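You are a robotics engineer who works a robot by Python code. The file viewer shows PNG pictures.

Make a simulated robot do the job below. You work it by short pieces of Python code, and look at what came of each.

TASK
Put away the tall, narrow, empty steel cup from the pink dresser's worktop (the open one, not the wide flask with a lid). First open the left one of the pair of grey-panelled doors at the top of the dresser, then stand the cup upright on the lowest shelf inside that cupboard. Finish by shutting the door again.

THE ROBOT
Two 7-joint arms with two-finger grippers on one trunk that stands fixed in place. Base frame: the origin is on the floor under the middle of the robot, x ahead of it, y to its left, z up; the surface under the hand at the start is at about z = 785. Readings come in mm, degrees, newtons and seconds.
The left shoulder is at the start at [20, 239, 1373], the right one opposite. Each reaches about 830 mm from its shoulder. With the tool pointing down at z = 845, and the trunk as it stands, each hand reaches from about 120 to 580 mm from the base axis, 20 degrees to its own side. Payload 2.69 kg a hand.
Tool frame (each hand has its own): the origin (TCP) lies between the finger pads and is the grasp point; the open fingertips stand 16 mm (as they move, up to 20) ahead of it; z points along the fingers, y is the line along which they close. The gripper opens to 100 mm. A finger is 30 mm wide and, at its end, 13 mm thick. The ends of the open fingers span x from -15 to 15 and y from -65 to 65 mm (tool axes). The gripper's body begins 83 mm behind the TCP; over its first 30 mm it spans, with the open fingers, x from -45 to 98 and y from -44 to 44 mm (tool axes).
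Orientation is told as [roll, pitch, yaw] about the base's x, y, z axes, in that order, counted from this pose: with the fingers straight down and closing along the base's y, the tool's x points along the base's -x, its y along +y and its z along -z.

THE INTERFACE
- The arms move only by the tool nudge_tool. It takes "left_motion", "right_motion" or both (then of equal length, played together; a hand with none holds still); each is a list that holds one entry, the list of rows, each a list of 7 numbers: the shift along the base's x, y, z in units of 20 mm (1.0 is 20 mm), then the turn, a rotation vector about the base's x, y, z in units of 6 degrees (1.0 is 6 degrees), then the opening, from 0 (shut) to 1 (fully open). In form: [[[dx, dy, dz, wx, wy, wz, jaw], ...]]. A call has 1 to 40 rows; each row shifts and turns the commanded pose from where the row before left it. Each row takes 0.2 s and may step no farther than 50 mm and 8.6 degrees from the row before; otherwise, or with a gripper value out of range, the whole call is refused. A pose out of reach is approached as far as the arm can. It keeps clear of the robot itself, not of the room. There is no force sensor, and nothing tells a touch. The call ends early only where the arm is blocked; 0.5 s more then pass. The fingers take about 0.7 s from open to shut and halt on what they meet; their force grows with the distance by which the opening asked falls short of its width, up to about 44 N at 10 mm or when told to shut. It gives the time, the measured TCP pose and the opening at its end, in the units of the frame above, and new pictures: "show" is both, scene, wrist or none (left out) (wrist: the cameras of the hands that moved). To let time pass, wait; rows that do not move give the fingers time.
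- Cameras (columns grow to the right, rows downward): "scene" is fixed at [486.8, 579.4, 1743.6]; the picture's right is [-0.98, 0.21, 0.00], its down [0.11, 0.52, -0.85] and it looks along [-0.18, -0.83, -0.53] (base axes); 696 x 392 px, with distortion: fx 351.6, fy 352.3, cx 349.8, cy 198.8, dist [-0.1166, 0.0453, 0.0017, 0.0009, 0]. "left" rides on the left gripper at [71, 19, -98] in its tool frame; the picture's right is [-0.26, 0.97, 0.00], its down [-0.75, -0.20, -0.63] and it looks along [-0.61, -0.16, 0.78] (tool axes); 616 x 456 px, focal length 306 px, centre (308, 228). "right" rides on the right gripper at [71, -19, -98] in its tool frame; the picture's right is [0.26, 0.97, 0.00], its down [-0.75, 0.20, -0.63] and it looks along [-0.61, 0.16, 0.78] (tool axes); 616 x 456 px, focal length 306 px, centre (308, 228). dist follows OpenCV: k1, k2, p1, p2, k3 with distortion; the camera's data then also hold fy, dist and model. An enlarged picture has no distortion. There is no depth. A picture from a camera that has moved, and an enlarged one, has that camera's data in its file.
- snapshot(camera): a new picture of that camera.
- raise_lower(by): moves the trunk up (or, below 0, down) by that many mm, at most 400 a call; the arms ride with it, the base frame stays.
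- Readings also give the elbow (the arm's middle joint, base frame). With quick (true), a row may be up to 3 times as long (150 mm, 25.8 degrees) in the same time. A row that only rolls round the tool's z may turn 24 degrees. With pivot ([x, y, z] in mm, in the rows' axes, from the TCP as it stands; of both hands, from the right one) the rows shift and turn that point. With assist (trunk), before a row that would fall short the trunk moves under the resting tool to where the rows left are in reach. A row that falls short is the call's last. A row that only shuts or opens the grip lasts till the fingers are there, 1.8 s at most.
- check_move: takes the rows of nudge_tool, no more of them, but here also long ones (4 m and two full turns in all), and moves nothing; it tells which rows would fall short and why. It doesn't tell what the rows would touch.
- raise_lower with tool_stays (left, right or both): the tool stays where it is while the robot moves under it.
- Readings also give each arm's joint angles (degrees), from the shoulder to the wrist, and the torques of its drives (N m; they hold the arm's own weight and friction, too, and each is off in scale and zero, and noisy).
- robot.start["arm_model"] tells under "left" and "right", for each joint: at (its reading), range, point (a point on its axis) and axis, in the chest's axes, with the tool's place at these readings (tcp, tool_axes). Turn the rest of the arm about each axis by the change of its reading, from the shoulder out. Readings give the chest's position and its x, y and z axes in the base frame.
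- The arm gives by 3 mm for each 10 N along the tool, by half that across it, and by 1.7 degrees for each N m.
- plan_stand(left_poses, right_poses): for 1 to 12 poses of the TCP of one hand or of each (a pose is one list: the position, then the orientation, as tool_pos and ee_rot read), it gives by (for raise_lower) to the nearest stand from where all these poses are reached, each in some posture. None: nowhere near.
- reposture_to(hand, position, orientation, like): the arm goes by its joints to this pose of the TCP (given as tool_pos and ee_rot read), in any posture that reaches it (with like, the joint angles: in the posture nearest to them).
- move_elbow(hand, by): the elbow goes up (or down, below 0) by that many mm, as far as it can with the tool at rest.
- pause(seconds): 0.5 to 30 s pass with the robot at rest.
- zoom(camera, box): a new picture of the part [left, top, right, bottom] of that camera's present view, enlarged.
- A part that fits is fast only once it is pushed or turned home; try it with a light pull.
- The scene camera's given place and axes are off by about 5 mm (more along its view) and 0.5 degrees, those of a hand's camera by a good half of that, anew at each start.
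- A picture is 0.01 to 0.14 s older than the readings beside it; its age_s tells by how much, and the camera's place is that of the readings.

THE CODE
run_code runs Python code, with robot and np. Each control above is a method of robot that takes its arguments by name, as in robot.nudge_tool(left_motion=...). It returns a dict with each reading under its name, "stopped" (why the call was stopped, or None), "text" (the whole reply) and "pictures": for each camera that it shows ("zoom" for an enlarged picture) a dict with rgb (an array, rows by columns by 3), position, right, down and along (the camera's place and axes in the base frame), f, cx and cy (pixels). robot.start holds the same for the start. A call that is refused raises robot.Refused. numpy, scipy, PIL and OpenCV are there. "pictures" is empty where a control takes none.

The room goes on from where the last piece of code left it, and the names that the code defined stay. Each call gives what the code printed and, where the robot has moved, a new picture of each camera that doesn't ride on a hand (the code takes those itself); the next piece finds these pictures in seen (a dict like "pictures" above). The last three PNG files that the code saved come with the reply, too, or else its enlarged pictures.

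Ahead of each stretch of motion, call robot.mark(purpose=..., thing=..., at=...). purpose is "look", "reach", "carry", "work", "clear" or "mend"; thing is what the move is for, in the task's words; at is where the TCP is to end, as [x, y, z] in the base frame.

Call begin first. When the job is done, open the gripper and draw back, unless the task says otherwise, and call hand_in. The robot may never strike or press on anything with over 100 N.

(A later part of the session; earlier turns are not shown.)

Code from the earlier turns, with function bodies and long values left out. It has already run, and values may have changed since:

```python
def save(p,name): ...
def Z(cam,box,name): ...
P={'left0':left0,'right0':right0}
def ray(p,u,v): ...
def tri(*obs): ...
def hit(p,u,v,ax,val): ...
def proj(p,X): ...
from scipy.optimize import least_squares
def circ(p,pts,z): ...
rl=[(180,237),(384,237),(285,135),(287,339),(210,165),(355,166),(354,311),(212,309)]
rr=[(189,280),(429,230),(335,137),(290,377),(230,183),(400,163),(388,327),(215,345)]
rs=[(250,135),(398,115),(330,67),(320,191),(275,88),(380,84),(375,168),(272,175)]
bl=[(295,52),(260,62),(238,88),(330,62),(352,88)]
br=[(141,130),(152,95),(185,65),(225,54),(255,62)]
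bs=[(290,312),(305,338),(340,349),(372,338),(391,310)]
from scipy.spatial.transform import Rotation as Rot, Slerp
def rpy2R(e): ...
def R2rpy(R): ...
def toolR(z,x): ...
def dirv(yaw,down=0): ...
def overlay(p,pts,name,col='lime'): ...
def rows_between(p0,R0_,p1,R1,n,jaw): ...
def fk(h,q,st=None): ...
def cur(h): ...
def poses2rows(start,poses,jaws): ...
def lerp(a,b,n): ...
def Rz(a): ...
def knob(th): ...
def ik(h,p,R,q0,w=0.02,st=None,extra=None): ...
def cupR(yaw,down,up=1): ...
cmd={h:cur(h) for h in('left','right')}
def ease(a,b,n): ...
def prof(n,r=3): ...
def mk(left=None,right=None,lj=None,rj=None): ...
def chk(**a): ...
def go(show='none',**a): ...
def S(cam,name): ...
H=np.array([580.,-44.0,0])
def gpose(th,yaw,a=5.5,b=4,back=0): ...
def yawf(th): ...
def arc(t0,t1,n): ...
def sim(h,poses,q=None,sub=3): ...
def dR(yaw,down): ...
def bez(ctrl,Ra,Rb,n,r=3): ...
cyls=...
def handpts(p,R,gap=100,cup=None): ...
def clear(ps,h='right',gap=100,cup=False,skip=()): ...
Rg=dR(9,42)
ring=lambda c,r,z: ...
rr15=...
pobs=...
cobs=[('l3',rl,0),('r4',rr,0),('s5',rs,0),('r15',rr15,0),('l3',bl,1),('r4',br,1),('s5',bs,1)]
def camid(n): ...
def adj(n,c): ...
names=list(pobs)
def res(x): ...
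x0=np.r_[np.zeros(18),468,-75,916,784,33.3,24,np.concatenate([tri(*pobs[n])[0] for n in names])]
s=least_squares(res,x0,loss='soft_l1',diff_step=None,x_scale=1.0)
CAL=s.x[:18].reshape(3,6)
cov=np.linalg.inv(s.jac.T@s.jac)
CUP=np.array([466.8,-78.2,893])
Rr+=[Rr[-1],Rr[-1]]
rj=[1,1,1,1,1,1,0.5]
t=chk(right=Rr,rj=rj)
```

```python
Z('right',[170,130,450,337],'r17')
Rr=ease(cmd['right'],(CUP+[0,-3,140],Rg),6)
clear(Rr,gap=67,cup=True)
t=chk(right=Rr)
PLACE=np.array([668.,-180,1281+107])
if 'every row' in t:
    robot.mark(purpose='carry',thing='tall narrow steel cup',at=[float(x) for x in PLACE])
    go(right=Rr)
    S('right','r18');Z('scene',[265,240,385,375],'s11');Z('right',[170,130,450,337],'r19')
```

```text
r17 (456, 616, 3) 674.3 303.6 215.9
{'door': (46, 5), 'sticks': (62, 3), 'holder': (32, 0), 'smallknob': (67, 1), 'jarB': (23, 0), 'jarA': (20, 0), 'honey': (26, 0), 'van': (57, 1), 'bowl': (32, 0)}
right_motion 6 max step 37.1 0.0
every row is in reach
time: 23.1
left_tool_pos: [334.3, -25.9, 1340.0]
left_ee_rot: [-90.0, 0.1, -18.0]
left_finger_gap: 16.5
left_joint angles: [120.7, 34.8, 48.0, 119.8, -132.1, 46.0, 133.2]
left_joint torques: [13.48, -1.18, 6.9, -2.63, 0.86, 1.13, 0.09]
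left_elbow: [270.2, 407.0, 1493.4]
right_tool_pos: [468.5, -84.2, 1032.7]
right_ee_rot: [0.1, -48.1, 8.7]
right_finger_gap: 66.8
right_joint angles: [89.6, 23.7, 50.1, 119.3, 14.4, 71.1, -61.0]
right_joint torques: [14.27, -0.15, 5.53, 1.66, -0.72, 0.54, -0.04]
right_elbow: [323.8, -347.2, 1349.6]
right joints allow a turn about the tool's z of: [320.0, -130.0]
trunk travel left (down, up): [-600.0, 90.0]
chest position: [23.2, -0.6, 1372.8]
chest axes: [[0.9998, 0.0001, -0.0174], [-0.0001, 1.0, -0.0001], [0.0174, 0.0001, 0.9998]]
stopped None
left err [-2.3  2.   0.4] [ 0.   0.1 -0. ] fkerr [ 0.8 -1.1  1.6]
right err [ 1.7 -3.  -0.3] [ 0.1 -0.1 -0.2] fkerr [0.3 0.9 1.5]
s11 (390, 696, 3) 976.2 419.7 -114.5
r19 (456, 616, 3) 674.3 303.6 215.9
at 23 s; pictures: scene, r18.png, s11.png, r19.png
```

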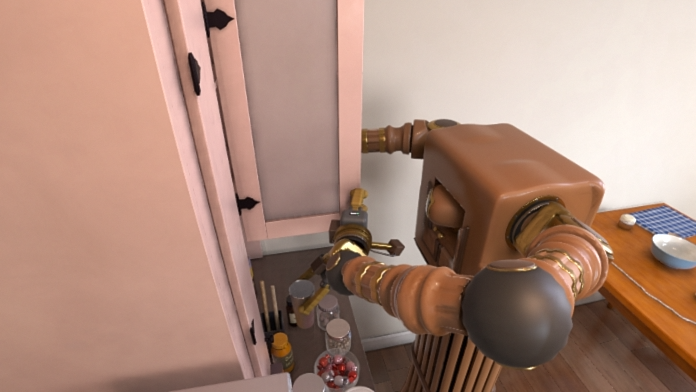

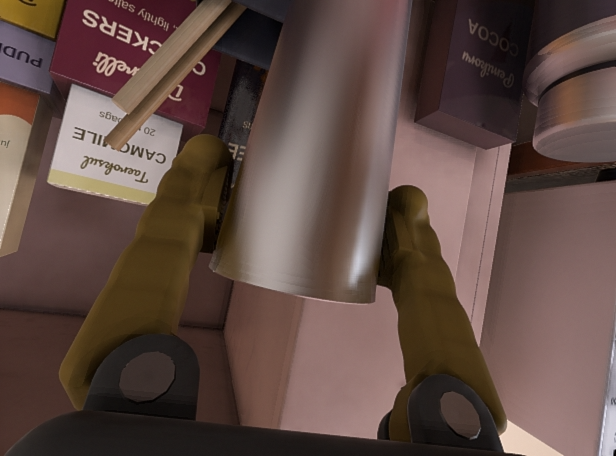

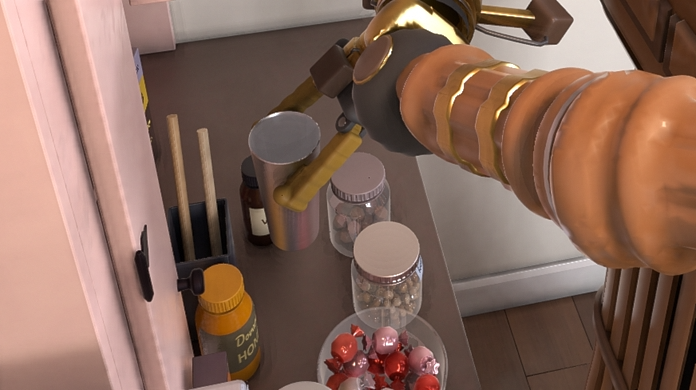

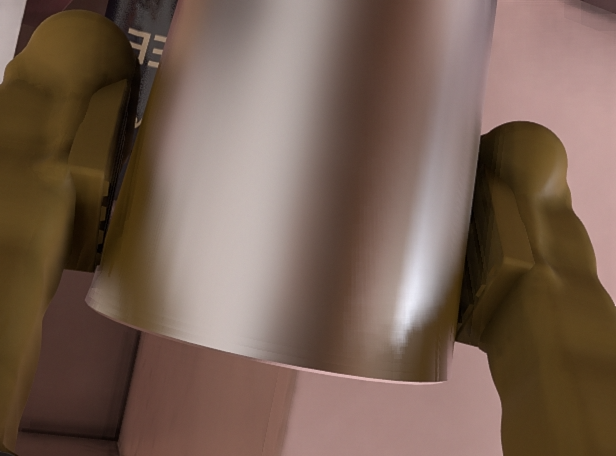

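```python
from scipy.interpolate import splprep,splev
def poly(wps,Ra,Rb,n,rad,r=3):
    wps=[np.array(w,float) for w in wps]; C=[wps[0]]
    for a,b,c,rd in zip(wps,wps[1:],wps[2:],rad):
        p=b+(a-b)/np.linalg.norm(a-b)*rd; q=b+(c-b)/np.linalg.norm(c-b)*rd
        C+=[(1-t)**2*p+2*t*(1-t)*b+t*t*q for t in np.linspace(0,1,20)]
    C=np.array(C+[wps[-1]]); s=np.r_[0,np.cumsum(np.linalg.norm(np.diff(C,axis=0),axis=1))]; s/=s[-1]
    sl=Slerp([0,1],Rot.from_matrix([Ra,Rb]))
    return [(np.array([np.interp(t,s,C[:,k]) for k in range(3)]),sl(t).as_matrix()) for t in prof(n,r)]
Rp=dR(4,42); PLACE=np.array([666.,-180,1388])
Rr=poly([cmd['right'][0],[505,-182,1140],[515,-182,1420],PLACE+[0,0,10]],cmd['right'][1],Rp,22,[70,70],r=4)
clear(Rr,gap=67,cup=True)
for (p,R),(q,e,w) in zip(Rr,sim('right',Rr)): print(p.round(0),e.round(0))
t=chk(right=Rr)
```

```text
{'door': (35, 2), 'rdoor': (67, 20), 'shelf': (10, 21), 'upper': (8, 21), 'sticks': (26, 5), 'holder': (44, 0), 'wall': (61, 11), 'muffin': (58, 8), 'jarB': (61, 0), 'honey': (36, 0)}
[ 468.  -85. 1037.] [ 348. -349. 1349.]
[ 471.  -93. 1046.] [ 345. -358. 1357.]
[ 476. -106. 1060.] [ 339. -373. 1370.]
[ 483. -125. 1079.] [ 329. -392. 1388.]
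[ 491. -144. 1100.] [ 316. -411. 1407.]
[ 497. -161. 1124.] [ 302. -428. 1425.]
[ 502. -173. 1151.] [ 288. -440. 1444.]
[ 506. -180. 1180.] [ 275. -448. 1463.]
[ 507. -182. 1209.] [ 264. -451. 1481.]
[ 509. -182. 1239.] [ 253. -452. 1499.]
[ 510. -182. 1269.] [ 242. -452. 1515.]
[ 511. -182. 1299.] [ 231. -452. 1529.]
[ 512. -182. 1328.] [ 221. -451. 1542.]
[ 513. -182. 1358.] [ 212. -450. 1553.]
[ 521. -182. 1387.] [ 208. -445. 1562.]
[ 542. -182. 1407.] [ 214. -435. 1567.]
[ 572. -181. 1411.] [ 228. -423. 1566.]
[ 601. -181. 1407.] [ 244. -410. 1561.]
[ 628. -180. 1403.] [ 259. -397. 1556.]
[ 648. -180. 1401.] [ 271. -387. 1550.]
[ 661. -180. 1399.] [ 278. -380. 1547.]
[ 666. -180. 1398.] [ 281. -378. 1545.]
right_motion 22 max step 29.8 0.3
every row is in reach
at 23 s; pictures: scene
```

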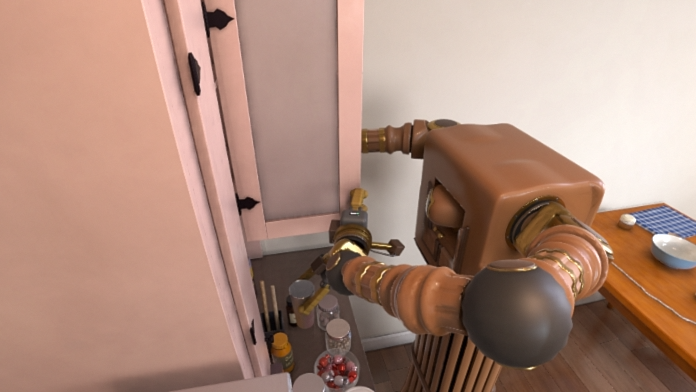

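```python
for uv in [(144,30),(144,68),(170,30),(170,70),(225,68),(160,10),(228,10)]:
    X=hit('s6',*uv,1,5.3+18); print(uv,(X-np.array([298.9,5.3,1594.6])).round(0))
for uv in [(524,141),(526,188),(540,110),(535,60),(527,10),(613,188)]:
    X=hit('s3',*uv,1,-313.2+15); print(uv,(X-np.array([392,-313.2,1506.4])).round(0))
PLACE=np.array([660.,-180,1388])
Rr=poly([cmd['right'][0],[500,-182,1140],[512,-182,1420],PLACE+[0,0,9]],cmd['right'][1],Rp,22,[70,70],r=4)
clear(Rr,gap=67,cup=True)
```

```text
(144, 30) [ 54.  18. 117.]
(144, 68) [53. 18. 84.]
(170, 30) [ 28.  18. 116.]
(170, 70) [27. 18. 82.]
(225, 68) [-31.  18.  82.]
(160, 10) [ 39.  18. 133.]
(228, 10) [-29.  18. 132.]
(524, 141) [ 48.  15. 119.]
(526, 188) [50. 15. 82.]
(540, 110) [ 33.  15. 142.]
(535, 60) [ 34.  15. 178.]
(527, 10) [ 37.  15. 212.]
(613, 188) [-24.  15.  79.]
{'door': (35, 2), 'rdoor': (67, 20), 'shelf': (9, 21), 'upper': (10, 21), 'sticks': (29, 5), 'holder': (44, 0), 'wall': (59, 9), 'muffin': (62, 8), 'jarB': (61, 0), 'honey': (36, 0)}
at 23 s; pictures: none, as the robot has not moved
```

```python
t=chk(right=Rr)
if 'every row' in t:
    robot.mark(purpose='carry',thing='tall narrow steel cup',at=[float(x) for x in PLACE])
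    go(right=Rr)
    S('right','r20');Z('right',[170,130,450,337],'r21')
```

```text
right_motion 22 max step 29.6 0.3
every row is in reach
time: 28.1
left_tool_pos: [334.3, -26.1, 1340.0]
left_ee_rot: [-90.1, 0.0, -18.0]
left_finger_gap: 16.5
left_joint angles: [120.4, 34.8, 47.9, 119.8, -132.1, 45.9, 132.9]
left_joint torques: [13.06, -0.38, 7.17, -2.1, 0.85, 1.07, 0.1]
left_elbow: [268.2, 401.2, 1497.0]
right_tool_pos: [659.8, -180.3, 1395.1]
right_ee_rot: [-0.2, -47.9, 4.1]
right_finger_gap: 66.8
right_joint angles: [131.9, 29.7, 55.5, 86.2, 87.1, 49.4, -123.8]
right_joint torques: [15.65, -1.91, 5.94, -4.59, -0.66, -0.63, -0.04]
right_elbow: [248.8, -375.5, 1559.2]
right joints allow a turn about the tool's z of: [300.0, -40.0]
trunk travel left (down, up): [-600.0, 90.0]
chest position: [23.7, 0.2, 1373.5]
chest axes: [[0.9998, 0.0001, -0.0174], [-0.0001, 1.0, 0.0001], [0.0174, -0.0001, 0.9998]]
stopped None
left err [-2.3  1.8  0.4] [-0.1  0.  -0. ] fkerr [ 1.5  0.1 -0.1]
right err [-0.2 -0.3 -1.9] [-0.1  0.1 -0. ] fkerr [ 1.2  0.3 -0.1]
r21 (456, 616, 3) 674.3 303.6 215.9
at 28 s; pictures: scene, r20.png, r21.png
```

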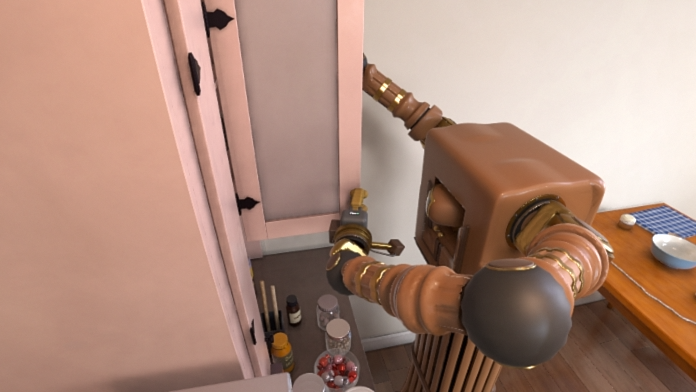

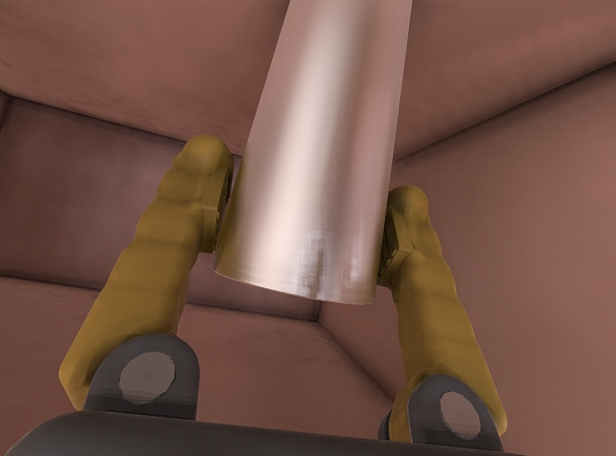

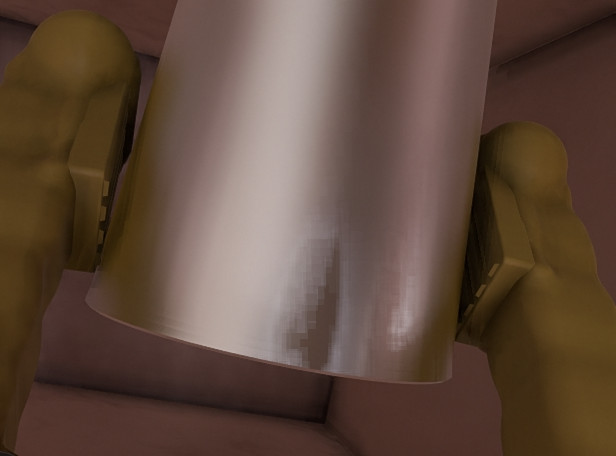

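```python
Rr=lerp(cmd['right'],(cmd['right'][0]+[0,0,-9.5],Rp),3)
go(right=Rr)
Z('right',[170,130,450,337],'r22')
```

```text
time: 29.2
left_tool_pos: [334.3, -26.0, 1340.0]
left_ee_rot: [-90.1, 0.0, -18.0]
left_finger_gap: 16.5
left_joint angles: [120.4, 34.8, 47.9, 119.8, -132.1, 45.9, 132.9]
left_joint torques: [13.24, -1.34, 6.74, -2.41, 0.77, 1.25, 0.17]
left_elbow: [268.2, 401.2, 1497.0]
right_tool_pos: [659.6, -181.5, 1386.9]
right_ee_rot: [-0.2, -47.9, 4.1]
right_finger_gap: 66.8
right_joint angles: [131.5, 29.9, 54.9, 87.1, 85.9, 48.6, -122.5]
right_joint torques: [16.12, -1.83, 6.0, -4.74, -0.58, -0.5, -0.02]
right_elbow: [252.5, -378.5, 1554.1]
right joints allow a turn about the tool's z of: [300.0, -40.0]
trunk travel left (down, up): [-600.0, 90.0]
chest position: [23.7, 0.3, 1373.5]
chest axes: [[0.9998, 0.0001, -0.0174], [-0.0001, 1.0, 0.0], [0.0174, 0.0, 0.9998]]
stopped None
left err [-2.3  1.9  0.4] [-0.1  0.  -0. ] fkerr [ 1.5  0.1 -0.1]
right err [-0.4 -1.5 -0.6] [-0.1  0.1 -0. ] fkerr [ 1.2  1.3 -0.4]
r22 (456, 616, 3) 674.3 303.6 215.9
at 29 s; pictures: scene, r22.png
```

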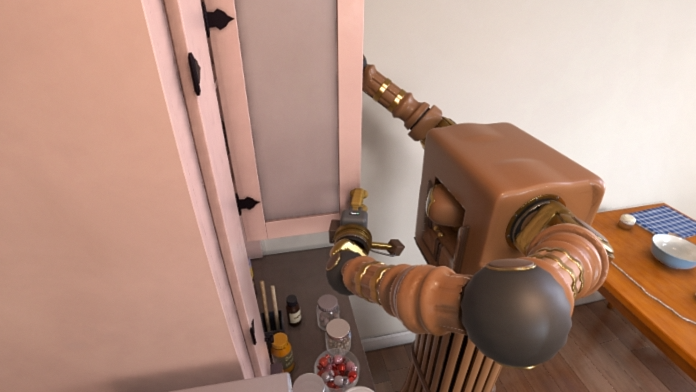

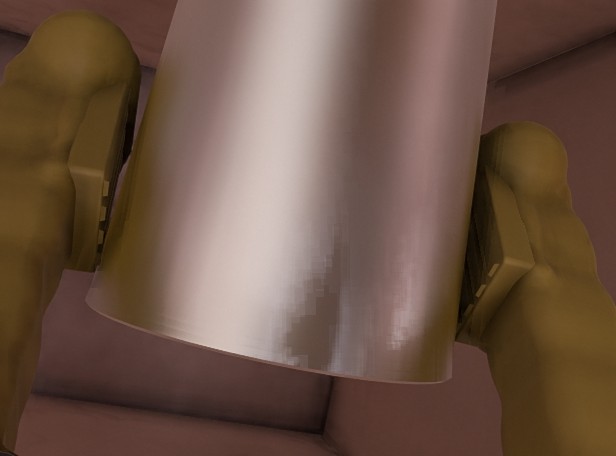

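```python
Rr=lerp(cmd['right'],(cmd['right'][0]+[0,0,-3],Rp),1)
go(right=Rr)
Z('right',[170,130,450,337],'r23')
```

```text
time: 29.8
left_tool_pos: [334.3, -26.0, 1340.0]
left_ee_rot: [-90.1, 0.0, -18.0]
left_finger_gap: 16.5
left_joint angles: [120.4, 34.7, 47.9, 119.7, -132.2, 46.0, 132.9]
left_joint torques: [12.76, -1.41, 7.35, -2.01, 0.74, 1.5, 0.08]
left_elbow: [269.2, 404.2, 1496.7]
right_tool_pos: [659.6, -181.4, 1386.6]
right_ee_rot: [-0.4, -48.2, 4.1]
right_finger_gap: 66.8
right_joint angles: [131.5, 29.8, 54.8, 87.2, 85.5, 48.5, -122.2]
right_joint torques: [13.62, -2.84, 4.62, -2.79, -0.05, -0.23, 0.15]
right_elbow: [252.6, -374.1, 1558.5]
right joints allow a turn about the tool's z of: [300.0, -40.0]
trunk travel left (down, up): [-600.0, 90.0]
chest position: [23.2, 0.3, 1373.6]
chest axes: [[0.9999, 0.0001, -0.017], [-0.0001, 1.0, 0.0], [0.017, 0.0, 0.9999]]
stopped None
left err [-2.3  1.9  0.4] [-0.1  0.  -0. ] fkerr [ 1.  -0.1  0. ]
right err [-0.4 -1.4  2.1] [-0.3 -0.2 -0.2] fkerr [ 1.1  1.7 -0.1]
r23 (456, 616, 3) 674.3 303.6 215.9
at 30 s; pictures: scene, r23.png
```

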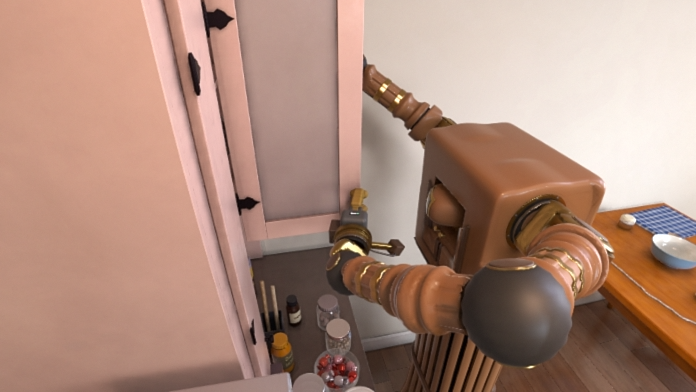

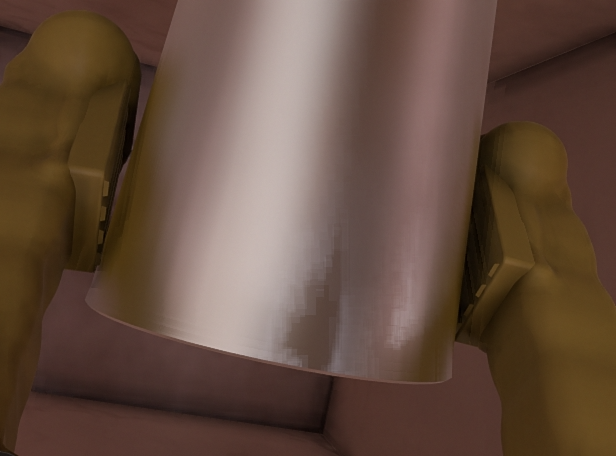

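```python
p0=cmd['right'][0]; back=p0-dirv(4)*135+[0,0,12]
Rr=[(p0+[0,0,0.0],Rp)]+ease((p0,Rp),(back,Rp),7)
rj=[1.0]*len(Rr)
AWAY=(np.array([372.,-318,1490]),dR(0,88))
nxt=bez([back,[450,-230,1420],AWAY[0]],Rp,AWAY[1],9)
clear(Rr+nxt)
t=chk(right=Rr+nxt,rj=1.0)
if 'every row' in t:
    robot.mark(purpose='clear',thing='tall narrow steel cup',at=[float(x) for x in AWAY[0]])
    go(right=Rr,rj=rj)
    S('right','r24')
```

```text
{'door': (46, 3), 'rdoor': (50, 3), 'knobR': (55, 5), 'upper': (22, 0), 'wall': (39, 13)}
right_motion 17 max step 34.7 7.2
every row is in reach
time: 32.7
left_tool_pos: [334.3, -26.0, 1340.0]
left_ee_rot: [-90.1, 0.0, -18.1]
left_finger_gap: 16.5
left_joint angles: [120.5, 34.7, 47.9, 119.8, -132.1, 46.0, 133.1]
left_joint torques: [12.84, -1.25, 7.08, -2.39, 0.82, 1.35, 0.11]
left_elbow: [269.0, 404.4, 1498.1]
right_tool_pos: [525.8, -191.3, 1395.9]
right_ee_rot: [-0.3, -47.9, 4.2]
right_finger_gap: 100.2
right_joint angles: [146.1, 43.2, 54.0, 118.3, 80.1, 57.6, -107.0]
right_joint torques: [11.22, -4.46, 5.56, -4.3, -0.54, -0.13, -0.03]
right_elbow: [176.4, -441.7, 1571.7]
right joints allow a turn about the tool's z of: [280.0, -60.0]
trunk travel left (down, up): [-600.0, 90.0]
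chest position: [24.9, 0.3, 1372.9]
chest axes: [[0.9998, 0.0, -0.0173], [0.0, 1.0, 0.0], [0.0173, 0.0, 0.9998]]
stopped None
left err [-2.3  1.9  0.4] [-0.1  0.  -0.1] fkerr [ 2.1 -0.3 -0.2]
right err [ 0.5 -1.9 -0.6] [-0.2  0.1 -0. ] fkerr [ 2.2  1.3 -0.9]
at 33 s; pictures: scene, r24.png
```

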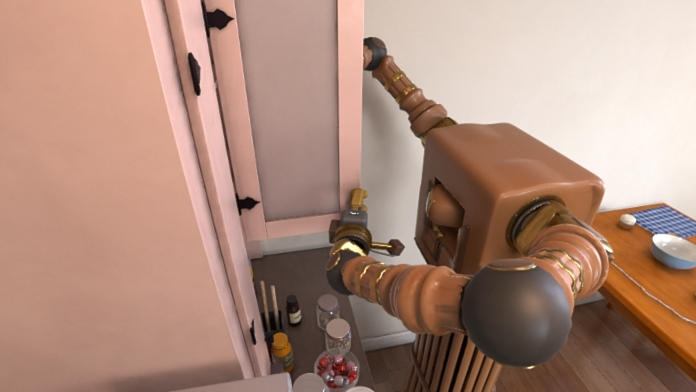

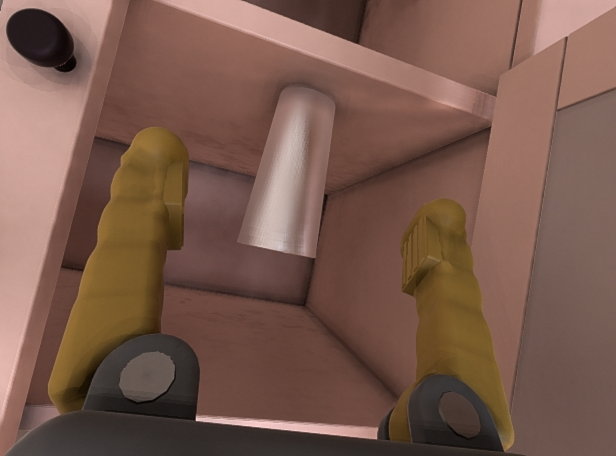

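```python
overlay(adj('r24',CAL)|{'rgb':P['r24']['rgb']},ring((660,-180),33.3,1413.5)+ring((660,-180),24,1280),'r24o.png')
nxt=bez([cmd['right'][0],[450,-230,1420],AWAY[0]],Rp,AWAY[1],9)
ths=np.r_[[88]*6,88-85*prof(21,4),1.5,0.5,0]
L=[gpose(th,yawf(th)) for th in ths]
Rr=nxt+[nxt[-1]]*(len(L)-len(nxt))
dm=[]
for th,(p,R) in zip(ths,Rr):
    Q=handpts(p,R); loc=(Q[:,:3]-H)@Rz(-th)
    d=np.hypot(np.maximum(0,np.maximum(-loc[:,0],loc[:,0]-19)),np.maximum(0,np.maximum(-254-loc[:,1],loc[:,1])))-Q[:,3]; dm.append(round(d.min()))
print(dm); clear(nxt)
t=chk(left=L,right=Rr)
if 'every row' in t and min(dm)>15:
    robot.mark(purpose='work',thing='left grey-panelled door (shut it)',at=[float(x) for x in L[-1][0]])
    go(left=L,right=Rr)
    Z('left',[200,110,440,290],'l9');Z('right',[230,180,400,310],'r25')
```

```text
[62, 71, 87, 106, 126, 146, 162, 165, 156, 136, 115, 94, 75, 58, 40, 30, 30, 37, 48, 53, 67, 86, 106, 125, 140, 149, 153, 159, 164, 166]
{'door': (53, 0), 'rdoor': (56, 0), 'knobR': (60, 0), 'wall': (38, 6)}
left_motion 30 max step 20.7 3.2
right_motion 30 max step 34.7 7.2
every row is in reach
time: 39.8
left_tool_pos: [554.5, -286.9, 1340.1]
left_ee_rot: [-90.1, -0.2, 40.1]
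left_finger_gap: 16.5
left_joint angles: [113.0, -15.9, 57.1, 75.0, -10.4, 37.7, 51.5]
left_joint torques: [13.18, 5.55, 3.04, -4.38, 0.15, 1.06, 0.05]
left_elbow: [305.1, 123.9, 1474.3]
right_tool_pos: [373.8, -317.5, 1489.2]
right_ee_rot: [0.0, -2.0, 0.0]
right_finger_gap: 100.2
right_joint angles: [159.4, 50.2, 56.8, 94.3, 130.3, 109.0, -141.3]
right_joint torques: [7.99, -7.74, 4.95, -3.34, 0.0, -0.08, 0.08]
right_elbow: [118.1, -471.1, 1572.2]
left joints allow a turn about the tool's z of: [10.0, -180.0]
right joints allow a turn about the tool's z of: [320.0, -30.0]
trunk travel left (down, up): [-600.0, 90.0]
chest position: [23.2, -1.5, 1368.5]
chest axes: [[0.9998, 0.0, -0.0173], [0.0001, 1.0, 0.0012], [0.0173, -0.0012, 0.9998]]
stopped None
left err [-0.9 -3.7  0.5] [ 0.1 -0.2  0.1] fkerr [0.2 0.5 0.1]
right err [ 1.8  0.5 -0.8] [ 0. -0.  0.] fkerr [-0.  -0.4  0.1]
l9 (456, 616, 3) 776.5 277.6 298.9
r25 (456, 616, 3) 1075.1 283.4 168.4
at 40 s; pictures: scene, r24o.png, l9.png, r25.png
```

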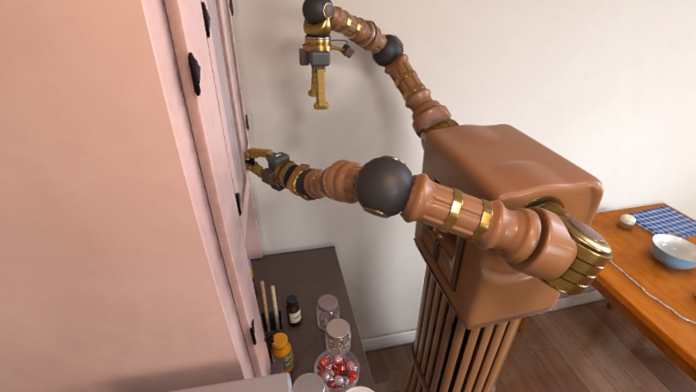

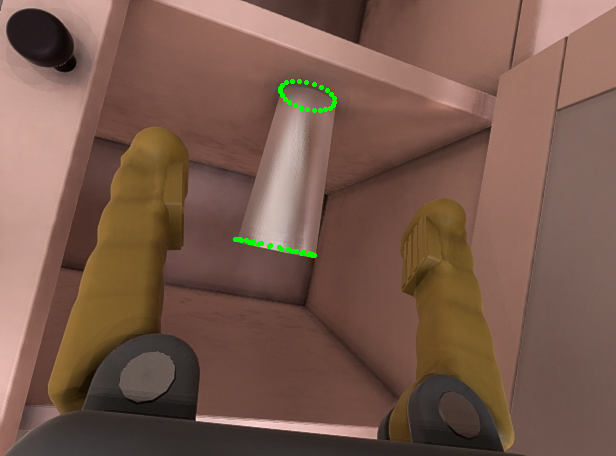

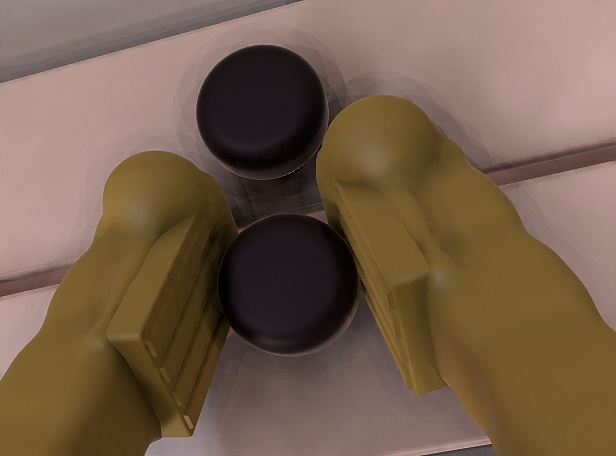

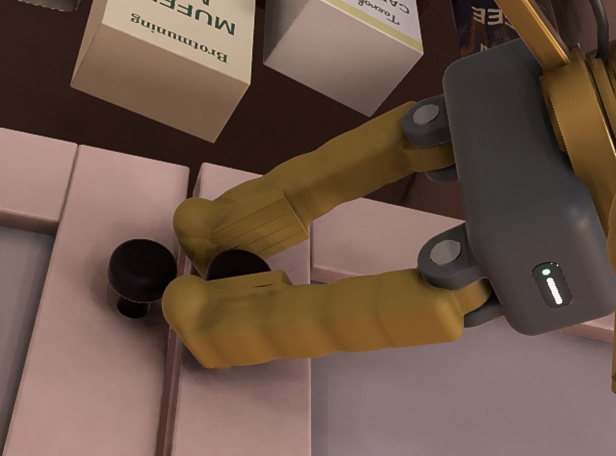

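```python
print('now',hit('r25',189,168,2,1261),hit('r25',202,163,2,1261),'before',hit('r6',135,128,2,1261),hit('r6',149,132,2,1261))
print('knobs',tri(('l9',289,284),('r25',238,282)),tri(('l9',263,112),('r25',142,270)))
d=hit('r25',189,168,2,1261)[0]-hit('r25',202,163,2,1261)[0]; print(d)
L=lerp(cmd['left'],(cmd['left'][0]+[4.0,1.5,0],cmd['left'][1]),2)
go(left=L)
Z('left',[200,110,440,290],'l10');Z('right',[230,180,400,310],'r26')
```

```text
now [ 579.1 -304.2 1261. ] [ 575.1 -299.8 1261. ] before [ 580.  -303.3 1261. ] [ 580.5 -298.1 1261. ]
knobs (array([ 557. , -284.9, 1339.1]), [1.6, 1.6]) (array([ 560.6, -316.8, 1338.8]), [1.7, 1.7])
4.0
time: 40.6
left_tool_pos: [557.6, -286.7, 1339.5]
left_ee_rot: [-90.2, -0.3, 40.1]
left_finger_gap: 16.5
left_joint angles: [112.6, -15.9, 57.1, 74.2, -11.0, 37.1, 51.7]
left_joint torques: [12.85, 7.71, 2.66, -5.34, 0.24, 1.3, 0.08]
left_elbow: [307.8, 124.2, 1469.0]
right_tool_pos: [373.7, -317.8, 1489.0]
right_ee_rot: [0.0, -2.0, 0.0]
right_finger_gap: 100.2
right_joint angles: [159.3, 50.2, 56.9, 94.3, 130.4, 109.0, -141.3]
right_joint torques: [8.7, -7.27, 4.63, -3.62, -0.03, 0.02, 0.01]
right_elbow: [118.1, -471.1, 1572.2]
left joints allow a turn about the tool's z of: [10.0, -180.0]
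trunk travel left (down, up): [-596.0, 94.0]
chest position: [23.1, -1.9, 1368.5]
chest axes: [[0.9999, 0.0, -0.0172], [0.0001, 1.0, 0.0015], [0.0172, -0.0015, 0.9999]]
stopped None
left err [-1.8 -5.  -0.1] [ 0.  -0.4  0.1] fkerr [ 0.1 -0.2  0.5]
right err [ 1.7  0.2 -1. ] [ 0. -0.  0.] fkerr [-0.1  0.1  0.1]
l10 (456, 616, 3) 776.5 277.6 298.9
r26 (456, 616, 3) 1075.1 283.4 168.4
at 41 s; pictures: scene, l10.png, r26.png
```

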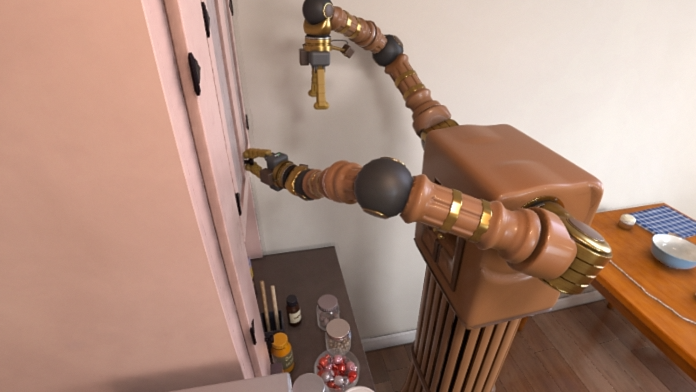

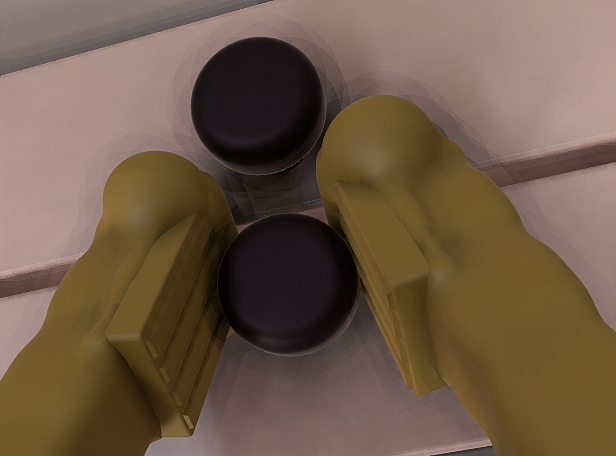

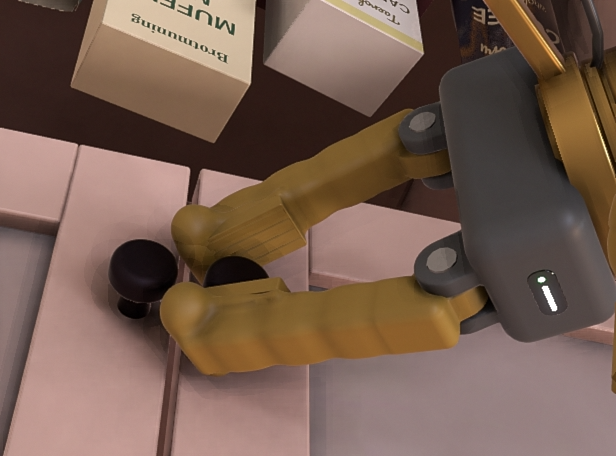

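```python
print(hit('r26',189,168,2,1261),hit('r26',201,170,2,1261))
p0,Ra=cmd['left']; END=(np.array([455.,-150,1345]),toolR(dirv(-65),dirv(-155)))
L=[(p0,Ra)]+ease((p0,Ra),END,8)
lj=[0.5,0.5,0.55,0.65,0.8,0.9,1,1,1]
t=chk(left=L,lj=lj)
if 'every row' in t:
    robot.mark(purpose='clear',thing='left grey-panelled door',at=[float(x) for x in END[0]])
    go(left=L,lj=lj)
    Z('right',[230,180,400,310],'r27');S('right','r28');Z('scene',[215,125,285,195],'s12')
```

```text
[ 579.  -304.4 1261. ] [ 578.8 -299.6 1261. ]
left_motion 9 max step 31.1 2.8
every row is in reach
time: 43.3
left_tool_pos: [455.3, -149.1, 1343.7]
left_ee_rot: [-89.9, 0.3, 25.3]
left_finger_gap: 99.5
left_joint angles: [116.3, 14.6, 59.2, 115.3, -32.6, 39.0, 54.5]
left_joint torques: [13.08, 1.7, 7.09, -2.74, -0.45, 0.96, 0.1]
left_elbow: [315.2, 295.5, 1496.9]
right_tool_pos: [374.4, -316.0, 1489.2]
right_ee_rot: [-0.1, -2.0, 0.0]
right_finger_gap: 100.2
right_joint angles: [159.4, 50.3, 56.8, 94.3, 130.4, 109.0, -141.3]
right_joint torques: [8.69, -7.41, 4.61, -3.51, -0.06, 0.0, 0.02]
right_elbow: [114.1, -468.4, 1575.4]
left joints allow a turn about the tool's z of: [130.0, -270.0]
trunk travel left (down, up): [-596.0, 94.0]
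chest position: [23.9, 0.3, 1368.4]
chest axes: [[0.9999, 0.0, -0.0172], [0.0, 1.0, 0.0001], [0.0172, -0.0001, 0.9999]]
stopped None
left err [ 0.3  0.9 -1.3] [-0.   0.3  0.3] fkerr [0.5 0.3 0.5]
right err [ 2.4  2.  -0.8] [-0.1 -0.  -0. ] fkerr [-0.1 -0.   0.3]
r27 (456, 616, 3) 1075.1 283.4 168.4
s12 (390, 696, 3) 1909.8 899.7 410.2
at 43 s; pictures: scene, r27.png, r28.png, s12.png
```

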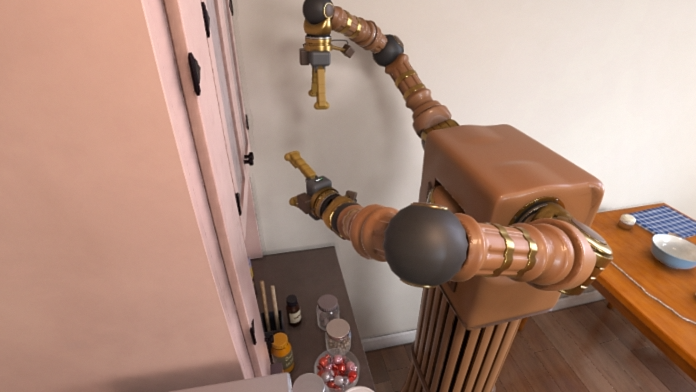

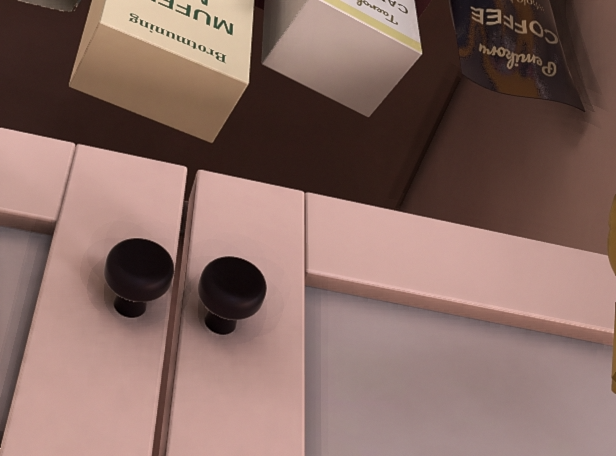

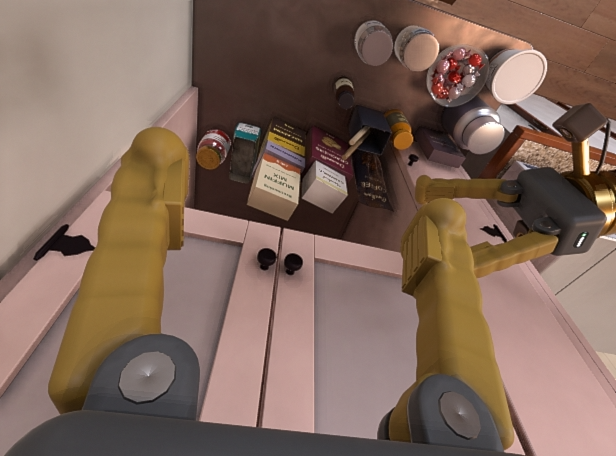

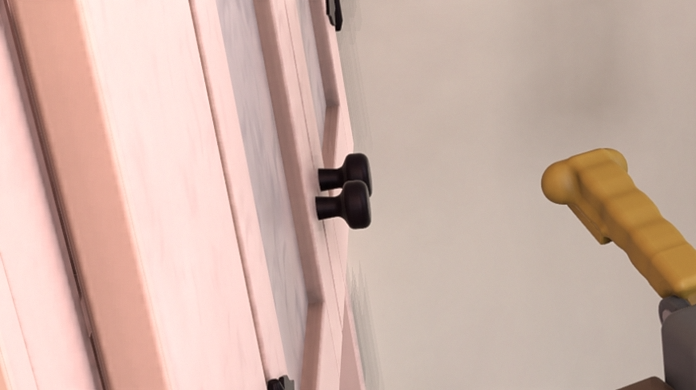

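Request:
hand_in()

```text
Handed in.
```

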